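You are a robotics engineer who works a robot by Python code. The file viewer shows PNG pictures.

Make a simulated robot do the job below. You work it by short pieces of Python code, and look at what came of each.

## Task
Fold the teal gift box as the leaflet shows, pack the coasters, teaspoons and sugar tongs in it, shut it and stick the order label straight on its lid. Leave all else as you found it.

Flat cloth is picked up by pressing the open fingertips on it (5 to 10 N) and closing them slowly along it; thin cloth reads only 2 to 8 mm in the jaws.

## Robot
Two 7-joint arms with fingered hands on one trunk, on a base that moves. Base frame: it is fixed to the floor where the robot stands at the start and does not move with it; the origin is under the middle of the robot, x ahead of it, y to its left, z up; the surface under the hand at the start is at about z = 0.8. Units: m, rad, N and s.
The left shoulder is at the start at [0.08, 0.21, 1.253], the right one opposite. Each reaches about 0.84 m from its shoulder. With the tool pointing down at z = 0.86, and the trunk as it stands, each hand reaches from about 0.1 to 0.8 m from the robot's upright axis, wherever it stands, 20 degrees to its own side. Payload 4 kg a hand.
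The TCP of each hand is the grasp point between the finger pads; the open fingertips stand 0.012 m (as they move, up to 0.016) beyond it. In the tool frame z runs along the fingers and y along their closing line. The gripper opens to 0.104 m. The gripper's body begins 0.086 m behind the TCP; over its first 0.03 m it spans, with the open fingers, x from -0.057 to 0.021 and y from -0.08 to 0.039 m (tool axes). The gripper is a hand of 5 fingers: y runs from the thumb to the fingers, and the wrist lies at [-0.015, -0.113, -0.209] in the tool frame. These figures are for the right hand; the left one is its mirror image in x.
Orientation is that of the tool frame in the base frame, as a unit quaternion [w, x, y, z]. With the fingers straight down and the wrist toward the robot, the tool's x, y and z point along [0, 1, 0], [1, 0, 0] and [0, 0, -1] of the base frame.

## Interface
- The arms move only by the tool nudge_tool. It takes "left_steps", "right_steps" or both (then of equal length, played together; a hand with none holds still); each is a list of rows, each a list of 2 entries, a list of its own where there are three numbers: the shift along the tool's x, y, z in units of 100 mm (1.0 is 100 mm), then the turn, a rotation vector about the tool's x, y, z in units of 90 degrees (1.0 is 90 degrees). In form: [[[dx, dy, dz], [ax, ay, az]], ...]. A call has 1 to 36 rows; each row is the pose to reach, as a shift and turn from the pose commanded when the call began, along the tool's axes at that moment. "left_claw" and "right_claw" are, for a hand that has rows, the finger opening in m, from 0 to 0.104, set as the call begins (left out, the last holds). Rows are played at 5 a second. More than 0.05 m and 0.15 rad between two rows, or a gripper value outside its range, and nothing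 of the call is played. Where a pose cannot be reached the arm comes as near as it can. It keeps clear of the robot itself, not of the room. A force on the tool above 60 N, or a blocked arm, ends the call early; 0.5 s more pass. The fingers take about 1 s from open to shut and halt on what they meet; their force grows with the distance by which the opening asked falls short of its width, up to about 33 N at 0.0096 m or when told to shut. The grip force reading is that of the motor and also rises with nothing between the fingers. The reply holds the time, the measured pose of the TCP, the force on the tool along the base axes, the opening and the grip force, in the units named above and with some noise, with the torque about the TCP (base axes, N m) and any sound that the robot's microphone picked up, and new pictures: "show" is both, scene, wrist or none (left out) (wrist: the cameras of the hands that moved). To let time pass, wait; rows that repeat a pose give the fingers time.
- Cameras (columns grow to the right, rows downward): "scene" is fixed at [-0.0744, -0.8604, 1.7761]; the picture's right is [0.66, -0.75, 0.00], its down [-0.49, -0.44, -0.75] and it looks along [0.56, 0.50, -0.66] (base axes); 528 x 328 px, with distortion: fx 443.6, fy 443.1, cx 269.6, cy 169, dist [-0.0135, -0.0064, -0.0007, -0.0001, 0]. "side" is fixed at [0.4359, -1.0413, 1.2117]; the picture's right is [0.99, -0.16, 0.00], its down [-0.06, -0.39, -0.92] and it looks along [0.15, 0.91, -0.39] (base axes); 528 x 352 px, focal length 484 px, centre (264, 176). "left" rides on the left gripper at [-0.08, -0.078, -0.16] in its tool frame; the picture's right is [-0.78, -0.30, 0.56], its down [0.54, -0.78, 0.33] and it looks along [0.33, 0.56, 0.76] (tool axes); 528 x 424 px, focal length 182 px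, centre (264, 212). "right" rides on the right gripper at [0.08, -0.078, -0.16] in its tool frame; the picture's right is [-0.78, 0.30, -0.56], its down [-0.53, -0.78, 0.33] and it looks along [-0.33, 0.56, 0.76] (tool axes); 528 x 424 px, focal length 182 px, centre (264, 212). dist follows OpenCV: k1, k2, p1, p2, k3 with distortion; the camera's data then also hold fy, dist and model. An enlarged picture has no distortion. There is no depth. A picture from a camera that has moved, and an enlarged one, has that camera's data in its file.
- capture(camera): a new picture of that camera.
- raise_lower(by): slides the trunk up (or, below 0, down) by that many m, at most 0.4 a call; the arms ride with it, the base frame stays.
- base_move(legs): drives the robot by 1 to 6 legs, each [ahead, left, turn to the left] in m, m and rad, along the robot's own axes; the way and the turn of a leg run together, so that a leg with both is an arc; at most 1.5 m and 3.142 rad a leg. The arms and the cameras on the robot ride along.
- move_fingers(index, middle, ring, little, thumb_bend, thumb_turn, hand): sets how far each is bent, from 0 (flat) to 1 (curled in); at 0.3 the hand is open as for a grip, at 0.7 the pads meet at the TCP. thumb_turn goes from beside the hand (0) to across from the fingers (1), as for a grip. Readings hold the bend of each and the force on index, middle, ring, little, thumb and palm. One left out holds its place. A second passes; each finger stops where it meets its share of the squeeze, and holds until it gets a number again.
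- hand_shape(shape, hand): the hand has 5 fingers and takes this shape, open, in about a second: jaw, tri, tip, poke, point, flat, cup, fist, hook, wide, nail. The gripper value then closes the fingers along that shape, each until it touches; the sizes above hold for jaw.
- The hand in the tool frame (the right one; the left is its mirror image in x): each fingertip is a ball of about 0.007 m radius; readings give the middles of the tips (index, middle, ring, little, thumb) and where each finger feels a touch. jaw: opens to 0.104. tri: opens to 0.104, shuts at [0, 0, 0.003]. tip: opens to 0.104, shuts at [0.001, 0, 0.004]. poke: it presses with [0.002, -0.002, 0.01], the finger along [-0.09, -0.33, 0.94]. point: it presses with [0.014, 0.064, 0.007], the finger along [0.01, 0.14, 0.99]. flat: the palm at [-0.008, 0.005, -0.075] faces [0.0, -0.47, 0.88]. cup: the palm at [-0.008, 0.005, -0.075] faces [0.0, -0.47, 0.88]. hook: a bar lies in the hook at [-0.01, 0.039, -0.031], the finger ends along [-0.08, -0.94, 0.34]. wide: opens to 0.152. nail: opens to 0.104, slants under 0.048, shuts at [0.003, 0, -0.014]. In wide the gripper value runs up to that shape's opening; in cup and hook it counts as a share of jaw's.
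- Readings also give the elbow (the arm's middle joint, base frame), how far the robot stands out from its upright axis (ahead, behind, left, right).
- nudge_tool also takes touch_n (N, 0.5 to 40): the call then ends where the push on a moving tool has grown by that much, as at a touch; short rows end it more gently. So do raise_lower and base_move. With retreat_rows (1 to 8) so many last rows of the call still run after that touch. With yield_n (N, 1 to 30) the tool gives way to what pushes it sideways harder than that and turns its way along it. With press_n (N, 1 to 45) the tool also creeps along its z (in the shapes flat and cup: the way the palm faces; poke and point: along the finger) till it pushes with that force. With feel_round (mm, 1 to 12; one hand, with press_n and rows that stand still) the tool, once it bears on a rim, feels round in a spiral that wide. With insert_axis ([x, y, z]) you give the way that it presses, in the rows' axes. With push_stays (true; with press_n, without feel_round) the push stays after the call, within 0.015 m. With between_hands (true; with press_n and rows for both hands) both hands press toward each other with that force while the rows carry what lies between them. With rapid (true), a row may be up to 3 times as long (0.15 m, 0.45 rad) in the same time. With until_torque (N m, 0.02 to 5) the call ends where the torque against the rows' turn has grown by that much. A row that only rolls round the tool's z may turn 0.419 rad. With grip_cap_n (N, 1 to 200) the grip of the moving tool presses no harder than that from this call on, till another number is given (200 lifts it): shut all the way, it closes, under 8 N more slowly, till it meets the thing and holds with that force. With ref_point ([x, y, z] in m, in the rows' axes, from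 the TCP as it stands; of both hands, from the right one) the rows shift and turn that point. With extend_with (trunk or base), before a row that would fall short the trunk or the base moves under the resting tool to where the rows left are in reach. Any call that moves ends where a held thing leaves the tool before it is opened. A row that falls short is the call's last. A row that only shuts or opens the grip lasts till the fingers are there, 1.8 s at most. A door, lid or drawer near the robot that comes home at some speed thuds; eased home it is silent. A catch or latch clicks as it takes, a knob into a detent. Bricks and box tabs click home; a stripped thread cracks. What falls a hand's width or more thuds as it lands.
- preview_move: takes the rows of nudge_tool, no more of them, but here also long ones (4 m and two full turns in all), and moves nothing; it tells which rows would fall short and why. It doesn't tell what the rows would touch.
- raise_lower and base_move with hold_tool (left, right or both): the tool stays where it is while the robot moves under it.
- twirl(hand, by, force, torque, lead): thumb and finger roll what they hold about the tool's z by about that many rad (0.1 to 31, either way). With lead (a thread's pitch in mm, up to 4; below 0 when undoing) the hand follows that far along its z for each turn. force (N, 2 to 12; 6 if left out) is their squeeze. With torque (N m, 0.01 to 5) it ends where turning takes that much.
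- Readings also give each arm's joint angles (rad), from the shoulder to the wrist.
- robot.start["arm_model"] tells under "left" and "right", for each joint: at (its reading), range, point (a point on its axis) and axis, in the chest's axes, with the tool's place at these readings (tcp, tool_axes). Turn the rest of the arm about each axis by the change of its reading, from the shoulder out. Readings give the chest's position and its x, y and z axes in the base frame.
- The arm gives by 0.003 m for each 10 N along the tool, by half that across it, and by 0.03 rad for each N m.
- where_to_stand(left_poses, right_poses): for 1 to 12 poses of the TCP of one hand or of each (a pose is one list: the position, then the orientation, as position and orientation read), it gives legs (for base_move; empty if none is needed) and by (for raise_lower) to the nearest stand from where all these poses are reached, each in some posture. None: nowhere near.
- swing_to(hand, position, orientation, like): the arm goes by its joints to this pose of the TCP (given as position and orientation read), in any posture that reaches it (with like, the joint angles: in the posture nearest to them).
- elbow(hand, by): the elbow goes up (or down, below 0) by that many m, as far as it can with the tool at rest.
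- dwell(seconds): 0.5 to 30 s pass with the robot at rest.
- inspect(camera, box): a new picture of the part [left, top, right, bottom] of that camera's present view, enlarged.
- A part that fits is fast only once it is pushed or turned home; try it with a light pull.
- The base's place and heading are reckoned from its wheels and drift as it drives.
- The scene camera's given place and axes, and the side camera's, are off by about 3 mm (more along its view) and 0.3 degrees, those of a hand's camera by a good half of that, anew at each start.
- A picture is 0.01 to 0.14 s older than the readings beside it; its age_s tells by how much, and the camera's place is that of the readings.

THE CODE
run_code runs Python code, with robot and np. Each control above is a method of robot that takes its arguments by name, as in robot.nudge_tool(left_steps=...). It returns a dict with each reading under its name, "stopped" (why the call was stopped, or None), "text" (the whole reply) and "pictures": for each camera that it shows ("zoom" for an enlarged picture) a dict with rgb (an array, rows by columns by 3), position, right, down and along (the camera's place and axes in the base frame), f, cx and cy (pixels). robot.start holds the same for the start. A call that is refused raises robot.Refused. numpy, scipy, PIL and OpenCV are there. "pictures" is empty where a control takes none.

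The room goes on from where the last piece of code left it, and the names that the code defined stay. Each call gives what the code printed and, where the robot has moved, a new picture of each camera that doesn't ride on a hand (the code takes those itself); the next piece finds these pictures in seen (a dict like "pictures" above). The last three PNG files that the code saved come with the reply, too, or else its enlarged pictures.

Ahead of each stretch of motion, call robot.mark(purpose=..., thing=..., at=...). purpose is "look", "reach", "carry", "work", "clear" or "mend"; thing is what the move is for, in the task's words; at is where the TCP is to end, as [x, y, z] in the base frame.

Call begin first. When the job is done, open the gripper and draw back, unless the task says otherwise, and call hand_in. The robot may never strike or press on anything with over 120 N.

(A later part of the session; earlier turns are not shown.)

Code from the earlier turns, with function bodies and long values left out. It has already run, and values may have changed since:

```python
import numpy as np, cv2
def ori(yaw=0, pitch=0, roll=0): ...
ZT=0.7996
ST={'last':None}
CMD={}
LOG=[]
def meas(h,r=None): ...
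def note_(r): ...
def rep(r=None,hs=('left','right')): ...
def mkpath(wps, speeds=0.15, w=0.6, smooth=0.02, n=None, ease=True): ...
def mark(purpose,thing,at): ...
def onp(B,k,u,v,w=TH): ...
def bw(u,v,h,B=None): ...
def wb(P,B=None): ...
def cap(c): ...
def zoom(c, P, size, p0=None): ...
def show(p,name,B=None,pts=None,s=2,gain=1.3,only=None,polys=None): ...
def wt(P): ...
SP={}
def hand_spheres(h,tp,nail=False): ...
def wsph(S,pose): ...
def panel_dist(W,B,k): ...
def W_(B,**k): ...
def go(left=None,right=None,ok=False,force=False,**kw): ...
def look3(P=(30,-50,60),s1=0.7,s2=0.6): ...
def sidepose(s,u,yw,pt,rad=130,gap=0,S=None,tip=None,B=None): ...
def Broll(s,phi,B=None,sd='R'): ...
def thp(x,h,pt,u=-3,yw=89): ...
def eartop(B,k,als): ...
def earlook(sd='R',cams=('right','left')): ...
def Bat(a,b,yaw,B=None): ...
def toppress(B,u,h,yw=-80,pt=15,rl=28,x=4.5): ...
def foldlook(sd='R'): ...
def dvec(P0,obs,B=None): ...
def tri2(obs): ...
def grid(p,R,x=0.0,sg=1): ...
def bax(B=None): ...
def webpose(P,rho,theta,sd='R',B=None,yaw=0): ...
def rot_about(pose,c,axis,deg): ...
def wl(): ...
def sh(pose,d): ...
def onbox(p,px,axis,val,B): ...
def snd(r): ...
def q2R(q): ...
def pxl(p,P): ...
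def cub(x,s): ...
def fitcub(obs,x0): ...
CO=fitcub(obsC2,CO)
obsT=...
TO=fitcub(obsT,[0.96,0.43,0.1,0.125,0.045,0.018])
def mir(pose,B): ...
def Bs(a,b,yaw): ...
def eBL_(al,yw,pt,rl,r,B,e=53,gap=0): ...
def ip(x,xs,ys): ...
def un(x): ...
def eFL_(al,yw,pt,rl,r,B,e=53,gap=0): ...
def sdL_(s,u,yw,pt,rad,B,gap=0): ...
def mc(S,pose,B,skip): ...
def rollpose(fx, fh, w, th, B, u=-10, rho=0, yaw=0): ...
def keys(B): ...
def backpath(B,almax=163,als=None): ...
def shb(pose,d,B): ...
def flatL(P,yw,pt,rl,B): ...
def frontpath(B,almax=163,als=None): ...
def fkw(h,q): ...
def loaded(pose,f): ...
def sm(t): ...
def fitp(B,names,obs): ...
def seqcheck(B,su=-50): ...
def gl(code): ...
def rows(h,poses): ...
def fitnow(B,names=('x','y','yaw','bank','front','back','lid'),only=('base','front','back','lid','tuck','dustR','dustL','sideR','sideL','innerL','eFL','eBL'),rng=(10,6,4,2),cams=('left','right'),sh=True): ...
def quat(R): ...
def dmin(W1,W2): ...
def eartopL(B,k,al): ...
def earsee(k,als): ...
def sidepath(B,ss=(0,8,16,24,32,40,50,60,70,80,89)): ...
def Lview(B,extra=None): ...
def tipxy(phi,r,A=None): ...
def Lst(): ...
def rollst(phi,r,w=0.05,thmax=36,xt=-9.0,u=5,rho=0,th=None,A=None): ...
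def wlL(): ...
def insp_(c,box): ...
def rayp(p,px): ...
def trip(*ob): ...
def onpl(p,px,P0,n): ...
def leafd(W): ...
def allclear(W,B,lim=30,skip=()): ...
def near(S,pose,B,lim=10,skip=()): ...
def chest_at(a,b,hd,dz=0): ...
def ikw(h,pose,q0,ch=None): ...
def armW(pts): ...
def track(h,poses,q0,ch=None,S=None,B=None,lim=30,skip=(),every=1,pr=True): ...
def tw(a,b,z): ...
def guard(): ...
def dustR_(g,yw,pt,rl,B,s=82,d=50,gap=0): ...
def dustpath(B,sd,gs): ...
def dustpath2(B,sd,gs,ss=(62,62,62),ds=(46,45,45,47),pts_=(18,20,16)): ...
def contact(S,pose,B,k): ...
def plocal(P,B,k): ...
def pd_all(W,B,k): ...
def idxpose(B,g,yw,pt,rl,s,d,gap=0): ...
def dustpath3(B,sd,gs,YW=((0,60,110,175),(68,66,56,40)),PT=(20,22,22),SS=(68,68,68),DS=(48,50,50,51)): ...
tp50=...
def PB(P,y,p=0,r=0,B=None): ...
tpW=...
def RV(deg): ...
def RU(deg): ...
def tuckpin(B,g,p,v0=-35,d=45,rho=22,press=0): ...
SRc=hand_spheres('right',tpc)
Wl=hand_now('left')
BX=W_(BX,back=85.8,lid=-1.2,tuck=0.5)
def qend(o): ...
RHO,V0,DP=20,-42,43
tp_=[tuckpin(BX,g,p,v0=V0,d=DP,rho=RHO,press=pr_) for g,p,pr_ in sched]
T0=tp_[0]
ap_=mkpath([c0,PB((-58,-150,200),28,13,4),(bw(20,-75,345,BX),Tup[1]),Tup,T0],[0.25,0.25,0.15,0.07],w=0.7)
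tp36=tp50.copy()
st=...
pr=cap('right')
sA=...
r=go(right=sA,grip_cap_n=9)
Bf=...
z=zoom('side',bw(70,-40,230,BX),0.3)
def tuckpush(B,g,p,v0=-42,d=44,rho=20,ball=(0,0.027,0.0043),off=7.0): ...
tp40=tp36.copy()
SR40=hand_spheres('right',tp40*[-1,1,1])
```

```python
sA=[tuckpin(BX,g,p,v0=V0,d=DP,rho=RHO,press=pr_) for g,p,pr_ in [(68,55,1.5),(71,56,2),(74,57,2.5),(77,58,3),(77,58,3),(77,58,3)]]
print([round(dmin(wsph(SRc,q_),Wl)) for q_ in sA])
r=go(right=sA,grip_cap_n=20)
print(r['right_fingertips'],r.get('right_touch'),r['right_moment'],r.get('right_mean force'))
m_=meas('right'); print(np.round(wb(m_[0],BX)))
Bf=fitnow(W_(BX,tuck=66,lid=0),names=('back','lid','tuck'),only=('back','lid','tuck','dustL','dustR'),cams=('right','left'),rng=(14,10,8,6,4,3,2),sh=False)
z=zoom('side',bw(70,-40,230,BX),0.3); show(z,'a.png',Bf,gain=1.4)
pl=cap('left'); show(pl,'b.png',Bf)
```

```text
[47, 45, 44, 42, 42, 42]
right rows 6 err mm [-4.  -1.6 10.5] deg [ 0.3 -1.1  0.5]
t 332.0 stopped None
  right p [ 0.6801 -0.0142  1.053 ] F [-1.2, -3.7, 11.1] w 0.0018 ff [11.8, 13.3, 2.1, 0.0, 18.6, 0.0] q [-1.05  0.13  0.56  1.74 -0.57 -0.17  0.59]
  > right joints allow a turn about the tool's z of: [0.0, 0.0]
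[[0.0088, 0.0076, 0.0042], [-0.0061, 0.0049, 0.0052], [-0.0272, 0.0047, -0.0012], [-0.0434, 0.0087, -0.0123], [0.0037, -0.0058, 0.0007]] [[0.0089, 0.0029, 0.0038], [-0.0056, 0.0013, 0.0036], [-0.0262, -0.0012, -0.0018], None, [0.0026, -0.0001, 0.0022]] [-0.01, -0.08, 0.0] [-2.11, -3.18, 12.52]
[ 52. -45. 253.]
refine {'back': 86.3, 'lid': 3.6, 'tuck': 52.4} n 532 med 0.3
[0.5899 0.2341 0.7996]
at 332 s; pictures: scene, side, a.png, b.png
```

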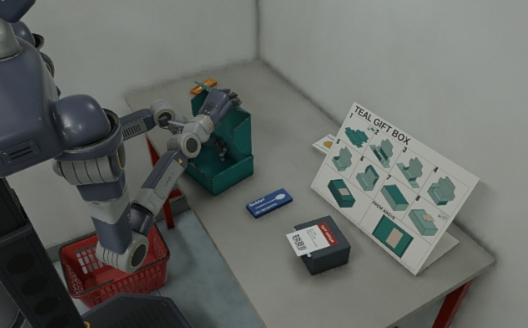

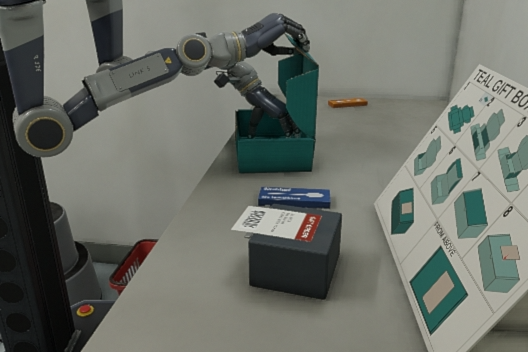

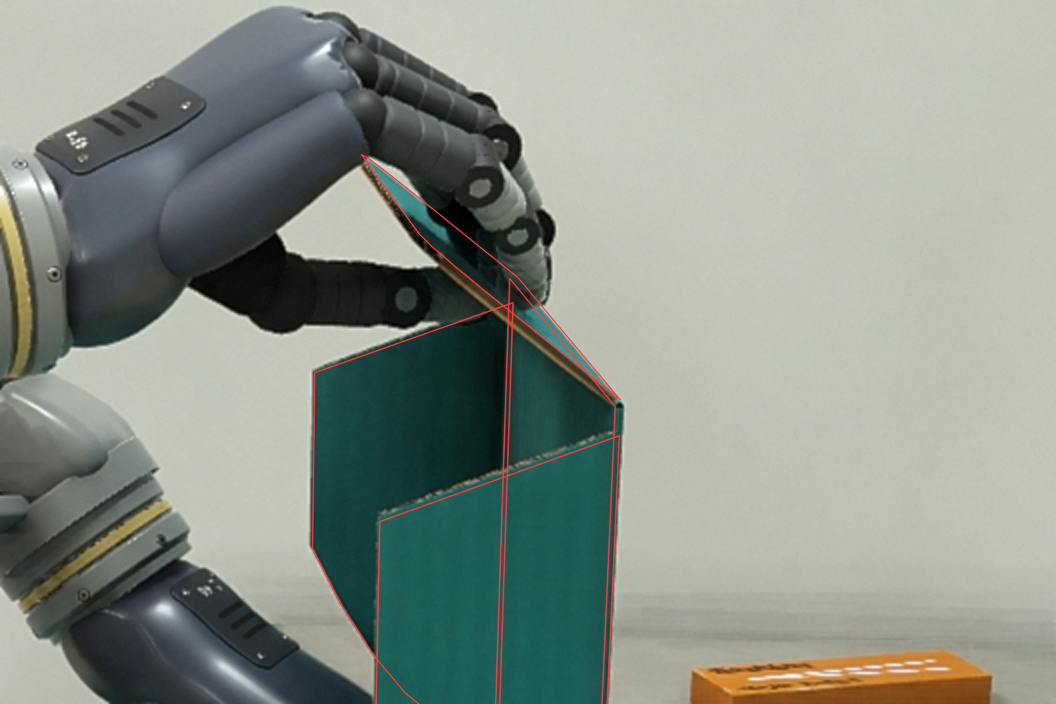

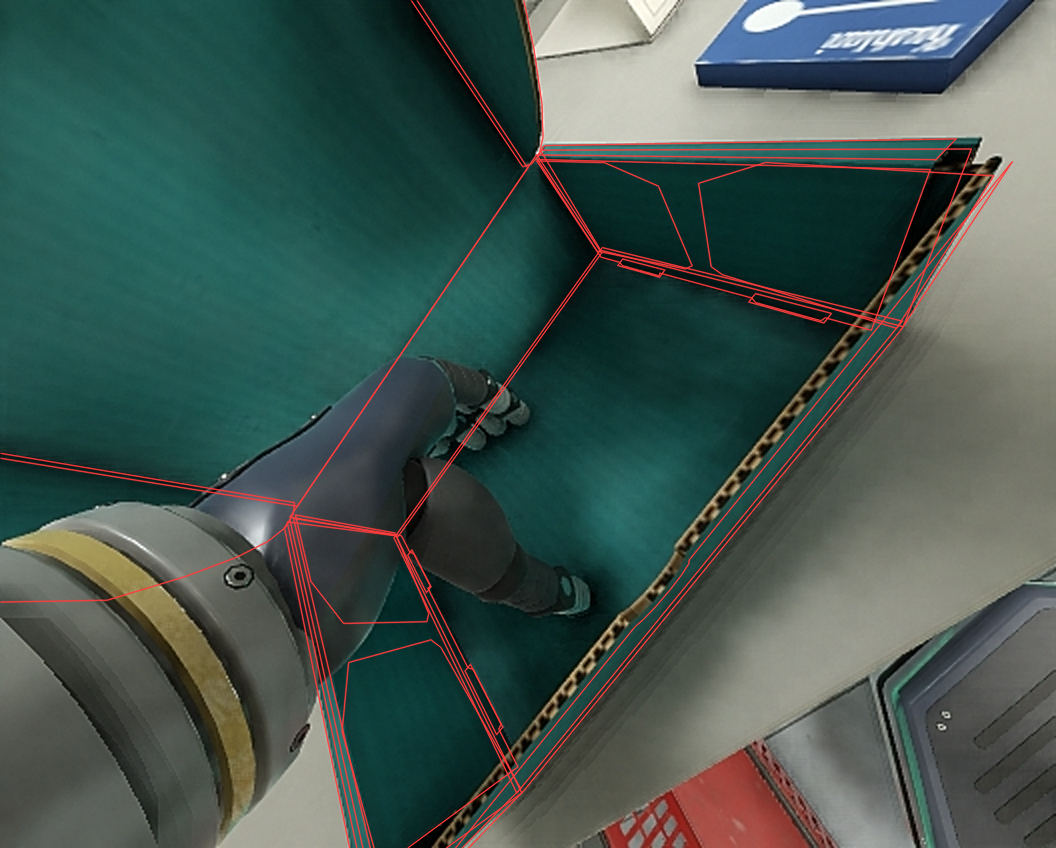

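```python
def hand_at(P,p,th,rho=20,ball=(0,0,0)):
    R=RV(th)@RU(rho)@ori(BX['yaw'],p-th,0)
    return (bw(*P,BX)-R@np.array(ball),R)
c0=CMD['right']; print(np.round(wb(c0[0],BX)))
e_=hand_at((50,-44,230),55,76)
pth=mkpath([c0,e_],0.02,n=4)+[e_,e_]
print(round(dmin(wsph(SRc,e_),Wl)))
r=go(right=pth,grip_cap_n=12)
print(r['right_fingertips'],r.get('right_touch'),r['right_moment'],r.get('right_mean force'),r['right_bend'])
m_=meas('right'); print(np.round(wb(m_[0],BX)))
Bf=fitnow(W_(BX,tuck=76,lid=2),names=('back','lid','tuck'),only=('back','lid','tuck','dustL','dustR'),cams=('right','left'),rng=(14,10,8,6,4,3,2),sh=False)
z=zoom('side',bw(70,-40,230,BX),0.3); show(z,'a.png',Bf,gain=1.4)
```

```text
[ 56. -43. 243.]
39
right rows 6 err mm [-3.2  2.8 11.6] deg [ 0.7 -1.8  0.5]
t 333.7 stopped None
  right p [ 0.6751 -0.01    1.0412] F [-0.3, 1.7, 12.4] w 0.0001 ff [6.6, 13.1, 2.3, 0.1, 9.8, 0.0] q [-1.    0.11  0.5   1.75 -0.46 -0.21  0.48]
  > right joints allow a turn about the tool's z of: [0.0, 0.0]
[[0.0051, 0.0049, 0.0036], [-0.0135, 0.0061, 0.0035], [-0.027, 0.0039, -0.0005], [-0.0434, 0.0087, -0.0123], [-0.0012, -0.0098, 0.003]] [[0.0052, 0.0012, 0.005], [-0.015, 0.002, 0.0085], [-0.0276, -0.0014, 0.0011], None, [-0.0013, -0.0038, 0.0004]] [-0.16, -0.3, 0.13] [-0.61, 1.48, 12.23] [0.71, 0.7, 0.71, 0.7, 0.69, 1.0]
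[ 46. -42. 242.]
refine {'back': 86.3, 'lid': 3.2, 'tuck': 75.1} n 509 med 0.43
[0.5899 0.2341 0.7996]
at 334 s; pictures: scene, side, a.png
```

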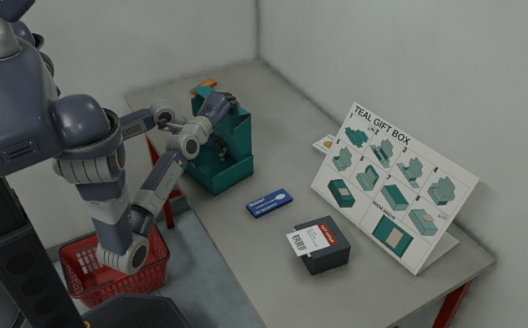

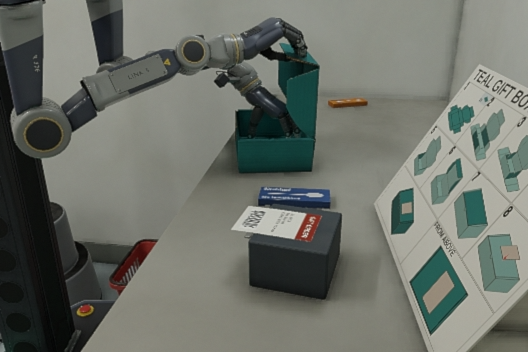

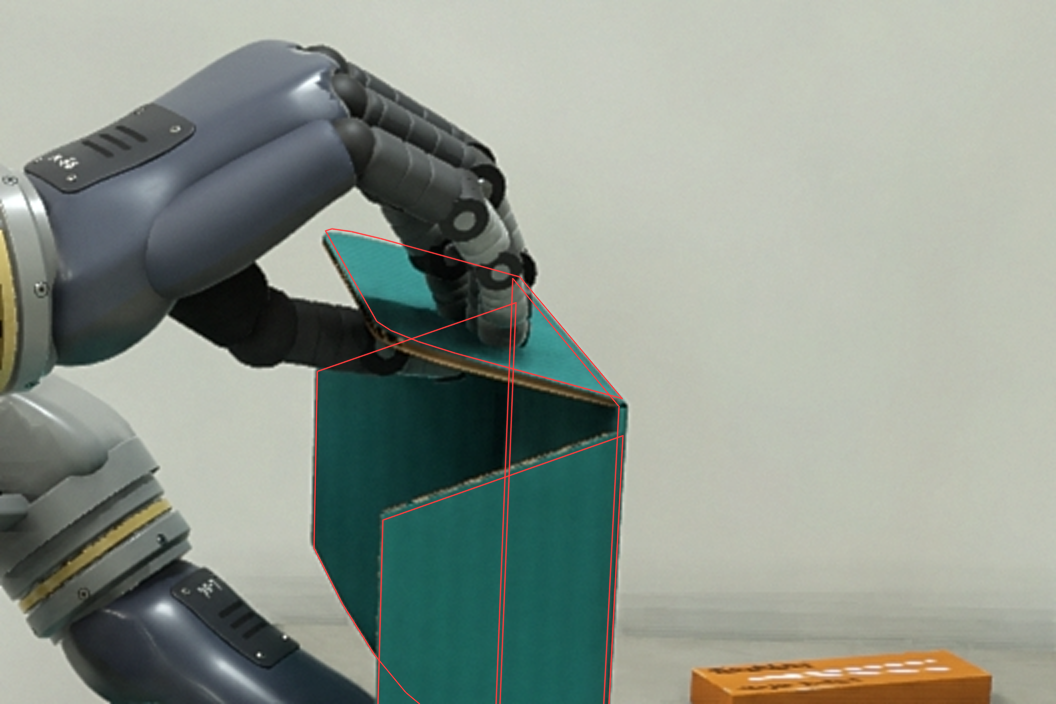

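```python
r=note_(robot.move_fingers(hand='right',thumb_bend=0.42)); rep(r)
print(r['right_fingertips'],r.get('right_touch'),r['right_moment'],r['right_bend'])
m_=meas('right'); print(np.round(wb(m_[0],BX)),np.round(wb(CMD['right'][0],BX)))
Bf=fitnow(W_(BX,tuck=84,lid=3),names=('back','lid','tuck'),only=('back','lid','tuck','dustL','dustR'),cams=('right','left'),rng=(14,10,8,6,4,3,2),sh=False)
z=zoom('side',bw(70,-40,230,BX),0.3); show(z,'a.png',Bf,gain=1.4)
```

```text
t 335.0 stopped None
  left p [0.6351 0.0592 0.8128] F [2.5, -2.6, 24.5] w 0.0888 ff [0.3, 9.6, 0.0, 0.0, 14.7, 0.1] q [ 0.38  0.14 -0.59  1.61  0.17 -1.07 -0.16]
  right p [ 0.6751 -0.012   1.0376] F [-0.6, 0.6, 6.5] w 0.0381 ff [2.2, 2.9, 1.6, 0.0, 0.0, 0.0] q [-1.    0.11  0.49  1.75 -0.46 -0.23  0.47]
[[0.0054, 0.0064, 0.0051], [-0.0131, 0.008, 0.0043], [-0.0271, 0.0067, -0.0004], [-0.0434, 0.0087, -0.0123], [-0.0063, -0.045, 0.0022]] [[0.0054, 0.002, 0.0072], [-0.0144, 0.0044, 0.0093], [-0.0278, 0.001, 0.002], None, None] [-0.05, -0.05, 0.01] [0.69, 0.68, 0.71, 0.7, 0.45, 1.0]
[ 47. -44. 238.] [ 50. -44. 230.]
refine {'back': 86.2, 'lid': 2.2, 'tuck': 84.0} n 550 med 0.43
[0.5899 0.2341 0.7996]
at 335 s; pictures: scene, side, a.png
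```

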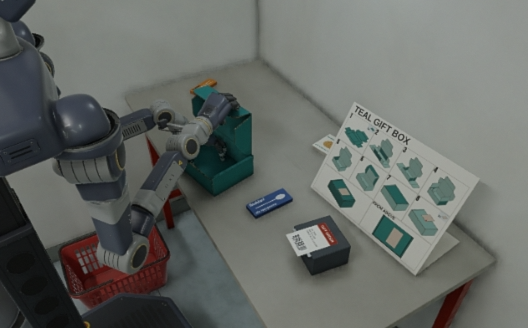

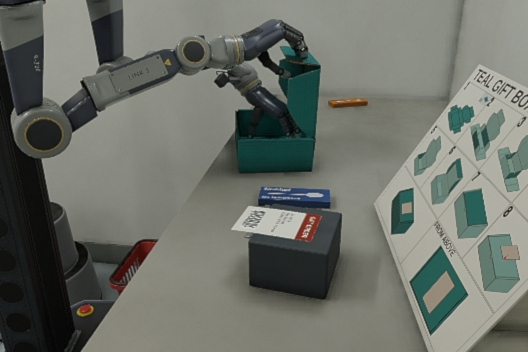

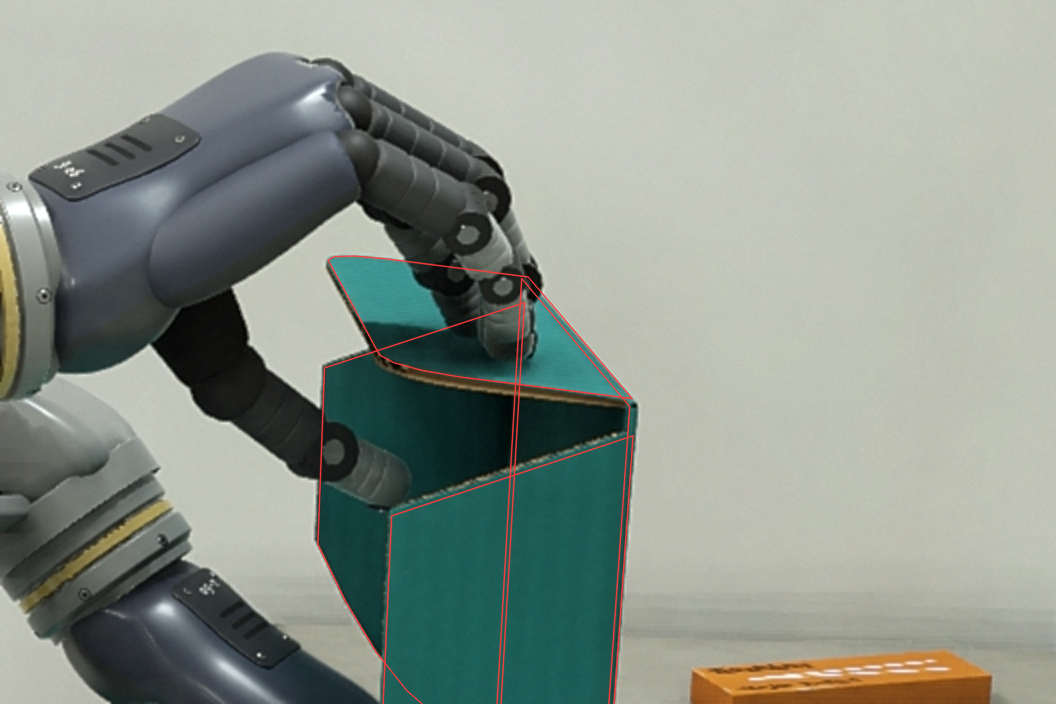

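```python
c0=CMD['right']
d1=shb(c0,(0.5,0,-5),BX); d2=shb(c0,(1.5,0,-10),BX)
r=go(right=[d1,d2,d2,d2])
print(r.get('right_mean force'),r['right_moment'],np.round(wb(meas('right')[0],BX)))
Bf=fitnow(W_(BX,tuck=101,lid=2),names=('back','lid','tuck'),only=('back','lid','tuck','dustL','dustR'),cams=('right','left'),rng=(10,8,6,4,3,2),sh=False)
SRn=hand_spheres('right',np.array(r['right_fingertips']))
wps=[d2,hand_at((50,-44,240),53,70),hand_at((56,-44,256),48,55),hand_at((67,-44,268),42,40),hand_at((58,-48,296),36,35),hand_at((30,-58,322),30,30),hand_at((-10,-80,322),24,25)]
pth=mkpath(wps,[0.06,0.07,0.08,0.12,0.16,0.16],w=0.7)
for p_ in pth: print(np.round(wb(p_[0],BX)),'|',near(SRn,p_,W_(BX,tuck=30),lim=12),'|',near(SRn,p_,W_(BX,tuck=55),lim=12),round(dmin(wsph(SRn,p_),Wl)))
```

```text
right rows 4 err mm [-3.6  0.3  8.9] deg [-0.1 -1.3  0.2]
t 335.9 stopped None
  right p [ 0.6762 -0.0127  1.0285] F [-0.7, -0.5, 9.5] w 0.0375 ff [0.0, 5.8, 3.3, 0.0, 0.0, 0.0] q [-1.02  0.1   0.52  1.72 -0.53 -0.19  0.54]
  > right joints allow a turn about the tool's z of: [0.0, 0.0]
[-1.1, -0.6, 9.38] [-0.17, -0.19, -0.01] [ 48. -44. 229.]
refine {'back': 86.3, 'lid': 0.8, 'tuck': 100.5} n 548 med 0.49
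[0.5899 0.2341 0.7996]
[ 51. -44. 221.] | tuck:10(ring) | tuck:-8(ring) 30
[ 51. -44. 225.] | tuck:8(ring) | tuck:-8(middle) 35
[ 51. -44. 233.] | tuck:4(ring) | tuck:-8(little) 46
[ 53. -44. 245.] | tuck:-3(ring) | tuck:-8(index) 53
[ 58. -44. 257.] | tuck:-8(ring) | tuck:-6(index) 66
[ 60. -45. 272.] | tuck:-7(ring) | tuck:6(ring) 87
[ 55. -49. 289.] | tuck:-6(middle) |  115
[ 40. -55. 307.] |  |  117
[ 20. -64. 318.] |  |  117
[  1. -74. 321.] |  |  120
[ -8. -79. 322.] |  |  120
[-10. -80. 322.] |  |  119
at 336 s; pictures: scene, side, 1543_zoom.png, 1545_zoom.png
```

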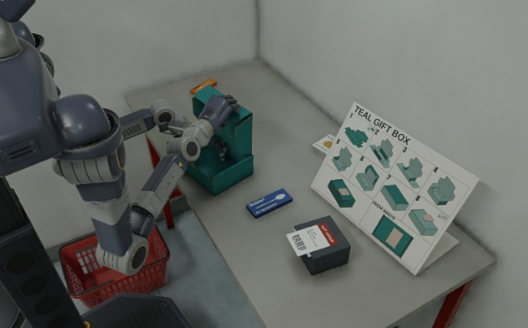

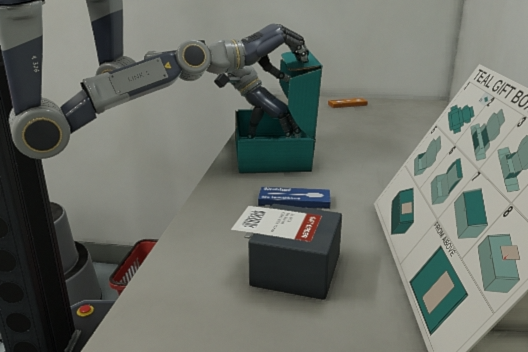

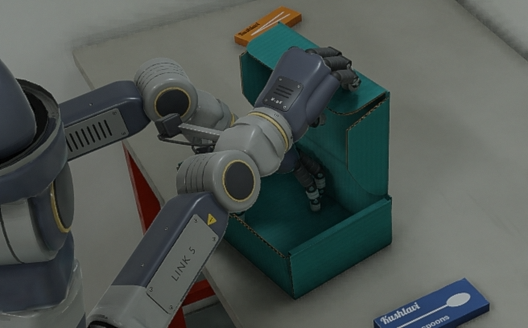

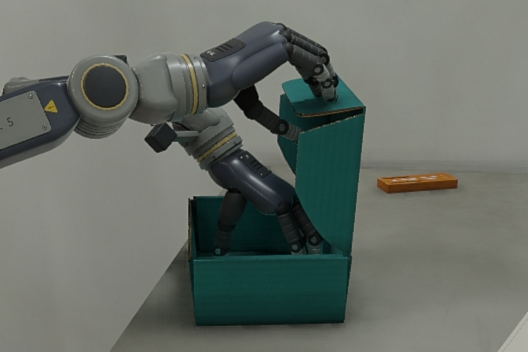

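```python
wps=[d2,hand_at((50,-44,240),53,70),hand_at((57,-44,257),48,55),hand_at((73,-44,272),42,40),hand_at((66,-48,305),36,35),hand_at((30,-58,328),30,30),hand_at((-10,-80,325),24,25)]
pth=mkpath(wps,[0.06,0.07,0.08,0.12,0.18,0.18],w=0.7,smooth=0.012)
print([near(SRn,p_,W_(BX,tuck=30),lim=12) for p_ in pth])
mark('clear','teal gift box: tuck flap',list(np.round(pth[-1][0],3)))
r=go(right=pth)
ps=cap('side')
Bf=fitnow(W_(BX,tuck=45),names=('back','lid','tuck'),only=('back','lid','tuck','dustL','dustR'),cams=('right','left'),rng=(20,14,10,8,6,4,3,2),sh=False)
z=zoom('side',bw(40,-40,180,BX),0.45); show(z,'a.png',Bf,gain=1.4)
pr=cap('right'); show(pr,'b.png',Bf)
```

```text
['tuck:10(ring)', 'tuck:6(ring)', 'tuck:0(ring)', 'tuck:-5(ring)', 'tuck:-7(little)', 'tuck:-6(index)', 'tuck:0(ring)', '', '', '', '']
right rows 11 err mm [-0.4 -1.7  0.3] deg [-0.2  0.1  0.1]
t 339.1 stopped None
  right p [ 0.6143 -0.0436  1.1249] F [1.1, -0.7, 0.4] w 0.0368 ff [0.0, 0.1, 0.1, 0.0, 0.0, 0.0] q [-0.89  0.57  0.47  2.11 -0.2  -1.48  0.19]
  > right joints allow a turn about the tool's z of: [2.618, -4.189]
refine {'back': 85.9, 'lid': 1.7, 'tuck': 49.7} n 527 med 0.38
[0.5899 0.2341 0.7996]
at 339 s; pictures: scene, side, a.png, b.png
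```

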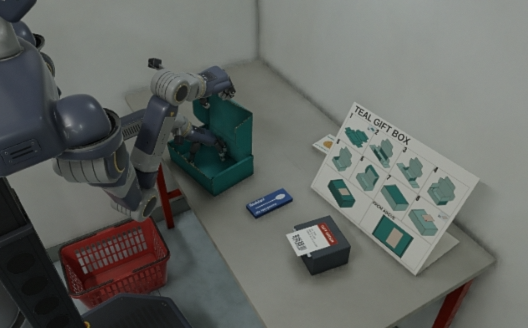

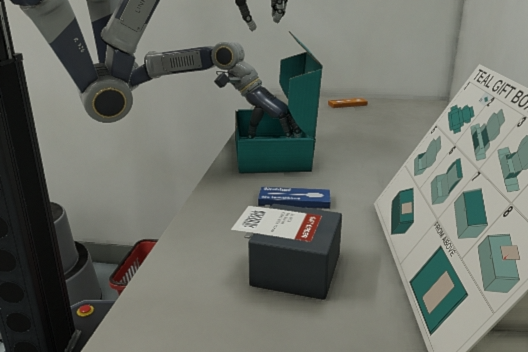

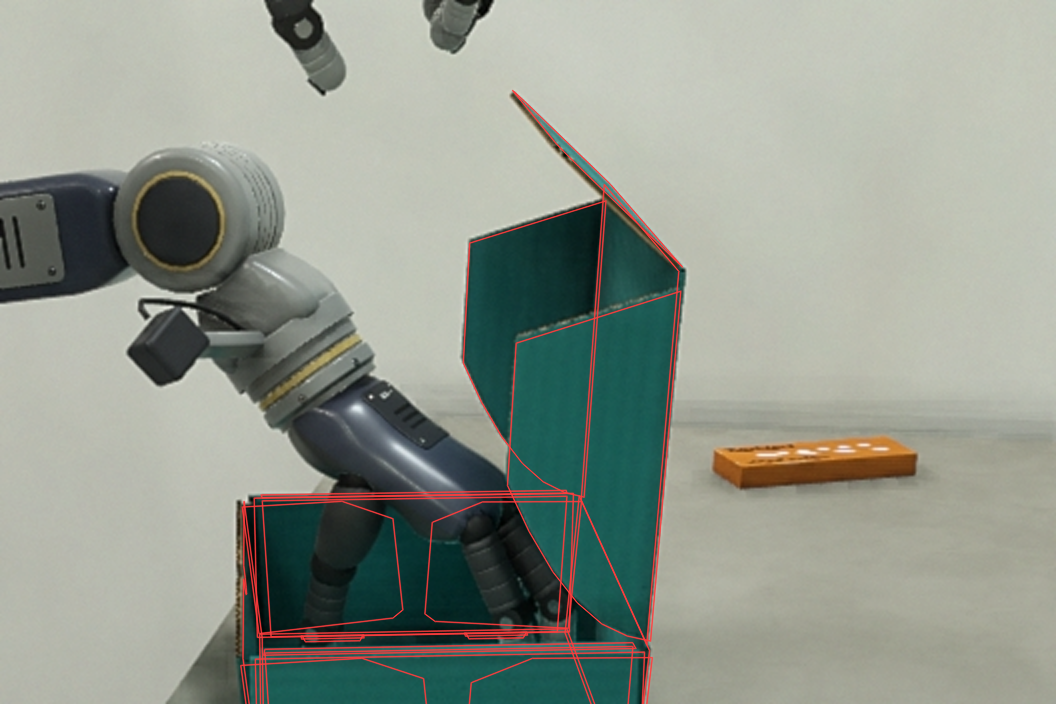

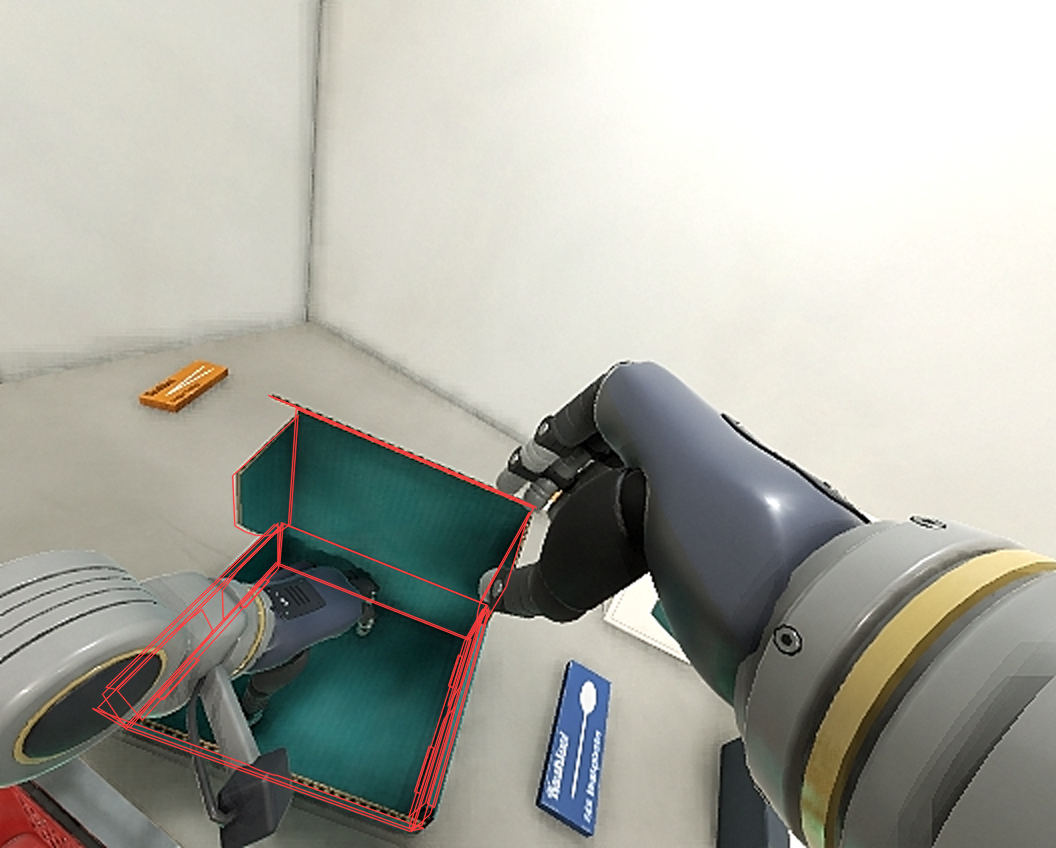

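```python
BX=W_(BX,back=85.9,lid=1.5,tuck=49.7)
print(ST['last']['stands out'],ST['last']['trunk travel left (down, up)'],ST['last']['robot x, y, heading'],ST['last']['chest position'])
print(TO,CO,SP)
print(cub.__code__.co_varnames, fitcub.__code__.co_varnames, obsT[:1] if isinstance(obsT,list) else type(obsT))
```

```text
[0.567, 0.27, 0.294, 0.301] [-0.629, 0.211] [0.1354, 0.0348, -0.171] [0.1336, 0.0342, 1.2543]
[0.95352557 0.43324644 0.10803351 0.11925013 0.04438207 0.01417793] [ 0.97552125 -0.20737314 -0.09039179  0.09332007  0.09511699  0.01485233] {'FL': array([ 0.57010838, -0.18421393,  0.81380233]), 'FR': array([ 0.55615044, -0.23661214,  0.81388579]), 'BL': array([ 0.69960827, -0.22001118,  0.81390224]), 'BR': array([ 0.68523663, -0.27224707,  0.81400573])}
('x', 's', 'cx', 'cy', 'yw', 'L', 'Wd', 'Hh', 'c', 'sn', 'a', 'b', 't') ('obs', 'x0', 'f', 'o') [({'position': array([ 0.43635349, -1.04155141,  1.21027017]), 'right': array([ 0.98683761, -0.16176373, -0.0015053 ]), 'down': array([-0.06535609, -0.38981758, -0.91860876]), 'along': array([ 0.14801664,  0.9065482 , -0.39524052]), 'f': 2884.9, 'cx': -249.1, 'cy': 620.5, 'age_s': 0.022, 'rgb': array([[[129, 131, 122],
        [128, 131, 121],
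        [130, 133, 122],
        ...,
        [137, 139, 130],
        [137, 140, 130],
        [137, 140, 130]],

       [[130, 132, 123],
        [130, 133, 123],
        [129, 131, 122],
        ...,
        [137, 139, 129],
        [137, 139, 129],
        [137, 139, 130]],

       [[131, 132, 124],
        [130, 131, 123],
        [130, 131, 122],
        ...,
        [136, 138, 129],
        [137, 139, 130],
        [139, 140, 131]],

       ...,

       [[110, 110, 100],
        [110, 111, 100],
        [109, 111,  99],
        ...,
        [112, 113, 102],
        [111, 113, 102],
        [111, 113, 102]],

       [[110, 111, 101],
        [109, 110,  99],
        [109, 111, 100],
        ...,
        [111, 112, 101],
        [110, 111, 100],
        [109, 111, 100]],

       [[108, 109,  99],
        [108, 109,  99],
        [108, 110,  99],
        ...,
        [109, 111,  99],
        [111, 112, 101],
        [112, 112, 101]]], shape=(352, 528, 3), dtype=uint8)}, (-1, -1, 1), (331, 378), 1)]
at 339 s; pictures: none, as the robot has not moved
```

```python
def cubpolys(x):
    c=lambda a,b,t: cub(x,(a,b,t))
    top=[c(-1,-1,1),c(1,-1,1),c(1,1,1),c(-1,1,1),c(-1,-1,1)]
    bot=[c(-1,-1,0),c(1,-1,0),c(1,1,0),c(-1,1,0),c(-1,-1,0)]
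    return [np.array(top),np.array(bot)]
SPx=np.array([*np.mean([SP[k][:2] for k in SP],0),np.radians(-15.5),0.134,0.054,0.0142])
zT=zoom('right',(TO[0],TO[1],0.81),0.25); show(zT,'a.png',None,polys=cubpolys(TO),gain=1.1)
zS=zoom('right',(SPx[0],SPx[1],0.81),0.25); show(zS,'b.png',None,polys=cubpolys(SPx),gain=1.1)
zC=zoom('scene',(CO[0],CO[1],0.81),0.25); show(zC,'c.png',None,polys=cubpolys(CO),gain=1.3)
```

```text
at 339 s; pictures: a.png, b.png, c.png
```

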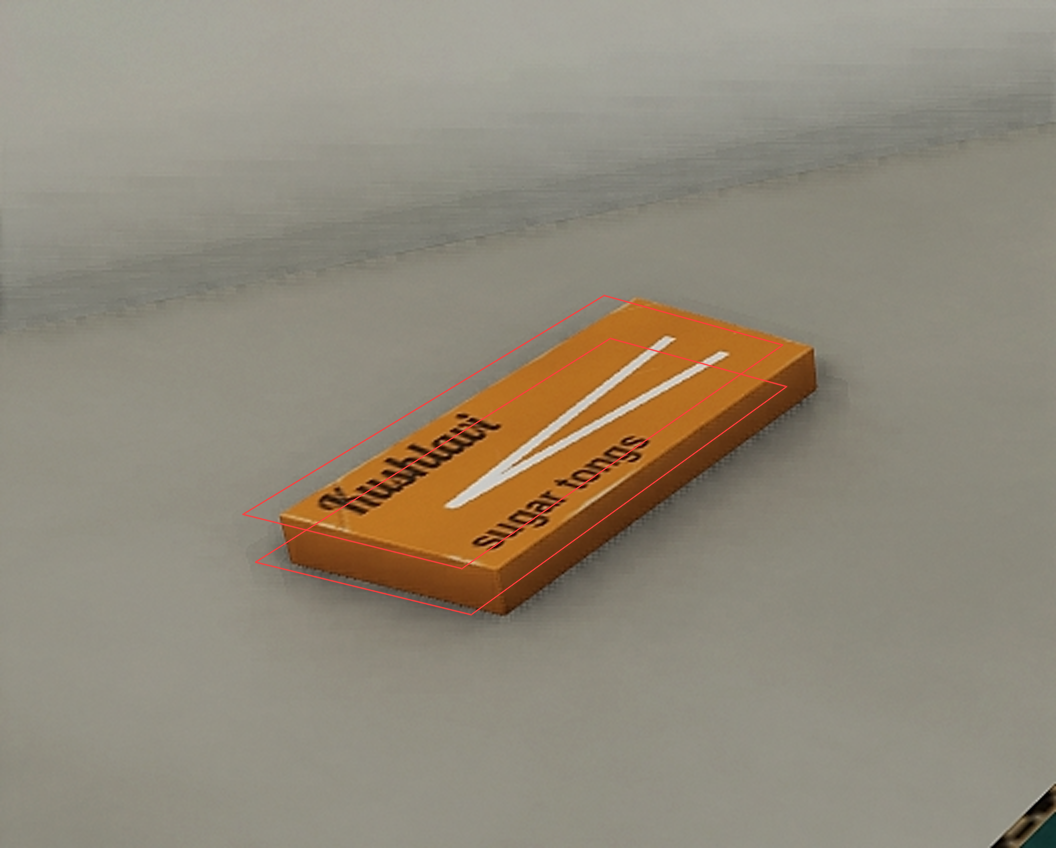

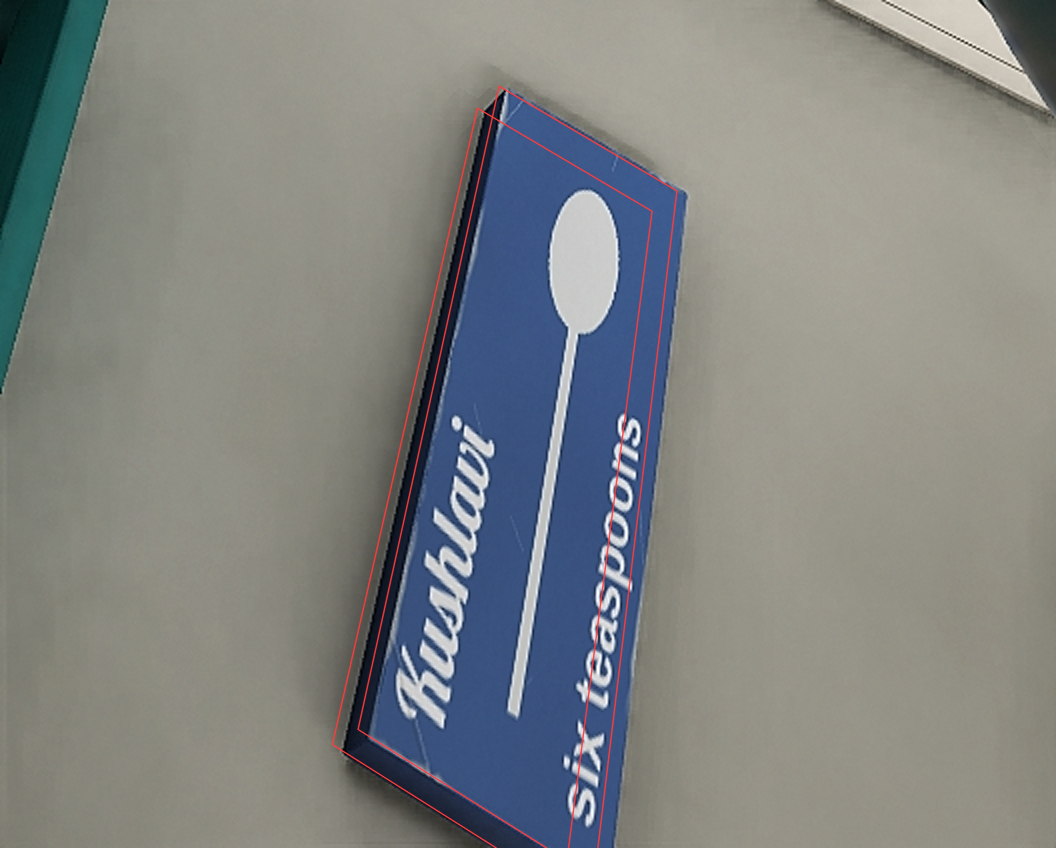

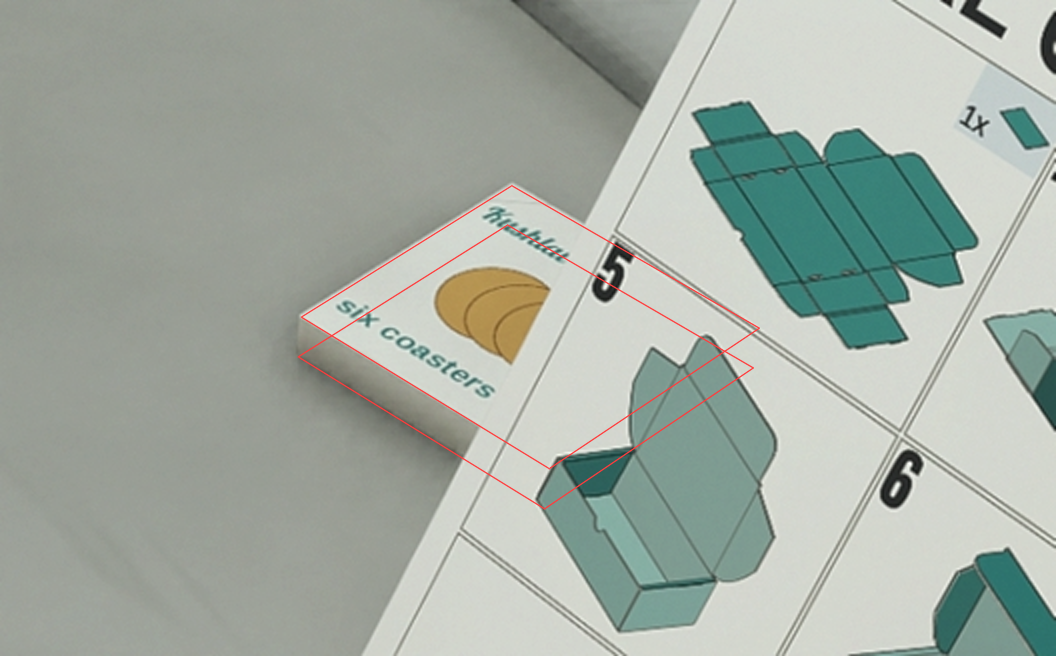

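```python
obsT2=[(zT,(-1,1,1),(280,516),1),(zT,(1,1,1),(636,298),1),(zT,(1,-1,1),(814,348),1),(zT,(-1,-1,1),(499,569),1),(zT,(-1,1,0),(291,562),1),(zT,(-1,-1,0),(505,615),1),(zT,(1,-1,0),(817,388),1)]
x=fitcub(obsT2,TO); print(x)
x2=fitcub(obsT2+list(obsT),TO); print(x2)
obsS=[(zS,(1,1,1),(508,91),1),(zS,(1,-1,1),(688,195),1),(zS,(-1,1,1),(369,737),1),(zS,(-1,1,0),(343,752),1),(zS,(1,1,0),(484,113),1)]
x3=fitcub(obsS,SPx); print(x3, SPx)
print(chest_at(0.118,0.076,-9.8,0)); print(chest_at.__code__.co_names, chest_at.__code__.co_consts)
print(ST['last']['chest axes'])
```

```text
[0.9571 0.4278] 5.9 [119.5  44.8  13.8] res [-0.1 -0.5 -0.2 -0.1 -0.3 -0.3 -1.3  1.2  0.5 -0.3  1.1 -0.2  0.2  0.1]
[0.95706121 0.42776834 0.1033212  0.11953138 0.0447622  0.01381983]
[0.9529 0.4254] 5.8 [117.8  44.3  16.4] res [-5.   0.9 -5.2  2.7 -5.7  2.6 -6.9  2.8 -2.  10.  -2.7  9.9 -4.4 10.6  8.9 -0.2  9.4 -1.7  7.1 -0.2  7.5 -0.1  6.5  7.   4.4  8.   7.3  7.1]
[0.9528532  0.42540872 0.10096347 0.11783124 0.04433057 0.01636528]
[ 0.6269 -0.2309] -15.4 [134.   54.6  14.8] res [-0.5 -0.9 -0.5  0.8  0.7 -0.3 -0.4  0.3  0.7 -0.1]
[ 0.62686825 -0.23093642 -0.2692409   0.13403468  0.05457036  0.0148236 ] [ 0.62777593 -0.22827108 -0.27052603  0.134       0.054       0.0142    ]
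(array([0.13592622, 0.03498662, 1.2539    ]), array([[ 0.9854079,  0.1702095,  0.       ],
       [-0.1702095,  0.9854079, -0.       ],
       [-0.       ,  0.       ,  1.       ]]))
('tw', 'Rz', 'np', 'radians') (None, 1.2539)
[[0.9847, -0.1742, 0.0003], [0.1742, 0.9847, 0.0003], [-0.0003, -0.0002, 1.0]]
at 339 s; pictures: none, as the robot has not moved
```

```python
TO=np.array([0.956,0.428,0.103,0.1195,0.0447,0.014]); SPx=x3.copy()
def armclr(h,o_,B):
    return allclear(armW(o_[2]),B,lim=40)
qR_=np.array(ST['last']['right_joint angles']); qL_=np.array([l for l in LOG if 'left_joint angles' in l][-1]['left_joint angles'])
gC=(np.array([CO[0],CO[1],ZT+0.0135]),ori(np.degrees(CO[2]),0,0))
gT=(np.array([TO[0],TO[1],ZT+0.0135]),ori(np.degrees(TO[2])+90,0,0))
tp12=tpW.copy(); tp12[:4,1]+=0.016; tp12[4,1]-=0.016; tp12[:,2]-=0.002
SR12=hand_spheres('right',tp12)
tp65=tp50.copy(); tp65[:4,1]+=0.008; tp65[4,1]-=0.008; SL65=hand_spheres('left',tp65)
print(wt(gC[0]),wt(gT[0]))
for a,dz,hd in ((0.275,0,-9.8),(0.275,-0.05,-9.8),(0.29,0,-9.8),(0.26,-0.08,-9.8)):
    ch=chest_at(a,0.07,hd,dz)
    print('stand',a,dz)
    pr_=[(tw(a+0.36,0.0,1.05),ori(5,10,0)),(tw(0.83,0.06,0.95),ori(0,5,0)),sh(gC,(0,0,0.07)),gC]
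    o=track('right',mkpath(pr_,0.3,n=8),qR_,ch=ch,S=SR12,B=BX,lim=40,every=2)
    pl_=[(tw(a+0.25,0.42,0.97),ori(10,5,0)),(tw(a+0.38,0.6,0.95),ori(70,0,0)),sh(gT,(0,0,0.07)),gT]
    o=track('left',mkpath(pl_,0.3,n=8),qL_,ch=ch,S=SL65,B=BX,lim=40,every=2)
```

```text
[0.99120247 0.110286   0.8131    ] [0.77264513 0.70720542 0.8131    ]
stand 0.275 0
[0.66  0.008 1.037] [-0.79  0.19  0.56  2.45 -0.06 -1.81 -0.1 ]  
[0.781 0.045 0.975] [-0.71  0.38  0.57  1.93 -0.13 -1.49 -0.14]  
[0.902 0.082 0.92 ] [-0.57  0.69  0.56  1.3  -0.27 -1.2  -0.13]  
[0.991 0.11  0.843] [-0.34  1.01  0.52  0.46 -0.47 -0.78  0.05]  coasters:19(index) table:35(index)
[0.991 0.11  0.813] [-0.3   1.02  0.5   0.31 -0.51 -0.66  0.11]  coasters:-4(thumb) table:5(index) leaflet:37(wrist)
[0.543 0.445 0.967] [ 0.76 -0.2  -0.2   2.44  0.02 -1.53 -0.08]  
[0.598 0.521 0.959] [ 0.71  0.17 -0.32  2.11 -0.28 -1.66  0.44]  
[0.657 0.601 0.948] [ 0.62  0.53 -0.29  1.61 -0.41 -1.75  0.89]  
[0.767 0.702 0.881] [ 0.44  1.15 -0.2   0.28 -0.47 -1.37  1.55]  
[0.773 0.707 0.813] [ 0.38  1.34 -0.22  0.05 -0.49 -1.05  1.77] E0.250 tongs:-7(thumb) table:2(index)
stand 0.275 -0.05
[0.66  0.008 1.037] [-1.    0.64  0.79  2.46 -0.38 -1.99 -0.47] E0.025 
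[0.781 0.045 0.975] [-0.92  0.65  0.87  1.97 -0.33 -1.62 -0.37]  
[0.902 0.082 0.92 ] [-0.71  0.86  0.82  1.35 -0.44 -1.28 -0.29]  
[0.991 0.11  0.843] [-0.44  1.06  0.77  0.62 -0.61 -0.9  -0.07]  coasters:19(index) table:35(index)
[0.991 0.11  0.813] [-0.42  1.04  0.77  0.53 -0.62 -0.81 -0.04]  coasters:-4(thumb) table:5(index) leaflet:37(wrist)
[0.543 0.445 0.967] [ 0.77  0.06 -0.23  2.51  0.04 -1.85 -0.01]  
[0.598 0.521 0.959] [ 0.67  0.34 -0.28  2.16 -0.25 -1.87  0.41]  
[0.657 0.601 0.948] [ 0.58  0.63 -0.24  1.65 -0.42 -1.88  0.81]  
[0.767 0.702 0.881] [ 0.45  1.15 -0.15  0.44 -0.5  -1.51  1.45]  
[0.773 0.707 0.813] [ 0.41  1.28 -0.16  0.05 -0.52 -1.23  1.66] E0.064 tongs:-7(thumb) table:2(index)
stand 0.29 0
[0.675 0.008 1.036] [-0.79  0.19  0.56  2.45 -0.06 -1.8  -0.09]  
[0.788 0.046 0.974] [-0.73  0.35  0.57  1.95 -0.14 -1.5  -0.12]  
[0.908 0.084 0.918] [-0.59  0.67  0.56  1.33 -0.27 -1.21 -0.12]  
[0.991 0.11  0.843] [-0.39  0.94  0.53  0.59 -0.44 -0.83  0.03]  coasters:18(index) table:34(index)
[0.991 0.11  0.813] [-0.36  0.94  0.52  0.48 -0.46 -0.73  0.07]  coasters:-4(thumb) table:5(index) leaflet:37(wrist)
[0.558 0.445 0.967] [ 0.76 -0.2  -0.2   2.44  0.02 -1.53 -0.08]  
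[0.613 0.521 0.959] [ 0.71  0.17 -0.32  2.11 -0.28 -1.66  0.44]  
[0.671 0.601 0.948] [ 0.62  0.52 -0.29  1.61 -0.41 -1.75  0.89]  
[0.768 0.702 0.881] [ 0.47  1.06 -0.2   0.44 -0.47 -1.43  1.5 ]  
[0.773 0.707 0.813] [ 0.41  1.27 -0.22  0.05 -0.5  -1.08  1.74] E0.172 tongs:-7(thumb) table:2(index)
stand 0.26 -0.08
[0.648 0.008 1.036] [-1.15  1.01  0.93  2.43 -0.74 -1.99 -0.81]  
[0.774 0.044 0.977] [-1.04  0.96  1.09  1.95 -0.56 -1.58 -0.62]  
[0.898 0.081 0.922] [-0.78  1.07  1.06  1.33 -0.64 -1.25 -0.44]  tuck:30(arm) dustR:36(arm)
[0.991 0.11  0.844] [-0.45  1.19  0.99  0.56 -0.82 -0.89 -0.12]  coasters:20(index) table:36(index) tuck:39(arm)
[0.991 0.11  0.813] [-0.42  1.16  0.99  0.48 -0.83 -0.81 -0.08]  coasters:-4(thumb) table:5(index) leaflet:37(wrist)
[0.528 0.445 0.967] [ 0.81  0.27 -0.28  2.53  0.1  -1.99  0.07] E0.037 
[0.583 0.521 0.959] [ 0.65  0.45 -0.26  2.17 -0.24 -1.99  0.39] E0.005 
[0.642 0.601 0.948] [ 0.57  0.71 -0.22  1.66 -0.43 -1.95  0.77]  
[0.766 0.702 0.881] [ 0.43  1.25 -0.14  0.36 -0.51 -1.52  1.45]  
[0.773 0.707 0.813] [ 0.39  1.37 -0.15  0.05 -0.53 -1.25  1.65] E0.105 tongs:-7(thumb) table:2(index)
at 339 s; pictures: none, as the robot has not moved
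```

```python
ps=cap('scene'); pd=cap('side')
c0_=np.array([0.1354,0.0348,0]); fw=np.array([np.cos(-0.171),np.sin(-0.171),0]); lf=np.array([-fw[1],fw[0],0])
polys=[]
for dx in (0,0.1,0.2):
    polys.append(np.array([c0_+dx*fw+[0,0,z] for z in np.linspace(0.3,1.3,11)]))
for z in (0.8,1.0):
    polys.append(np.array([c0_+dx*fw+[0,0,z] for dx in np.linspace(-0.1,0.25,8)]))
show(ps,'a.png',None,polys=polys); show(pd,'b.png',None,polys=polys)
pr=cap('left'); 
def wts(poses_l,poses_r):
    f=lambda P:[list(map(float,p[0]))+list(map(float,quat(p[1]))) for p in P]
    kw={}
    if poses_l: kw['left_poses']=f(poses_l)
    if poses_r: kw['right_poses']=f(poses_r)
    return robot.where_to_stand(**kw)['text']
print(wts([gT],[gC])); print(wts([gT],None)); print(wts(None,[gC]))
```

```text
legs: [[0.375, 0.0, 0.0]]
by: 0.0
legs: [[0.375, 0.0, 0.0]]
by: 0.0
legs: [[0.3, -0.075, 0.0]]
by: 0.0
at 339 s; pictures: scene, side, a.png, b.png
```

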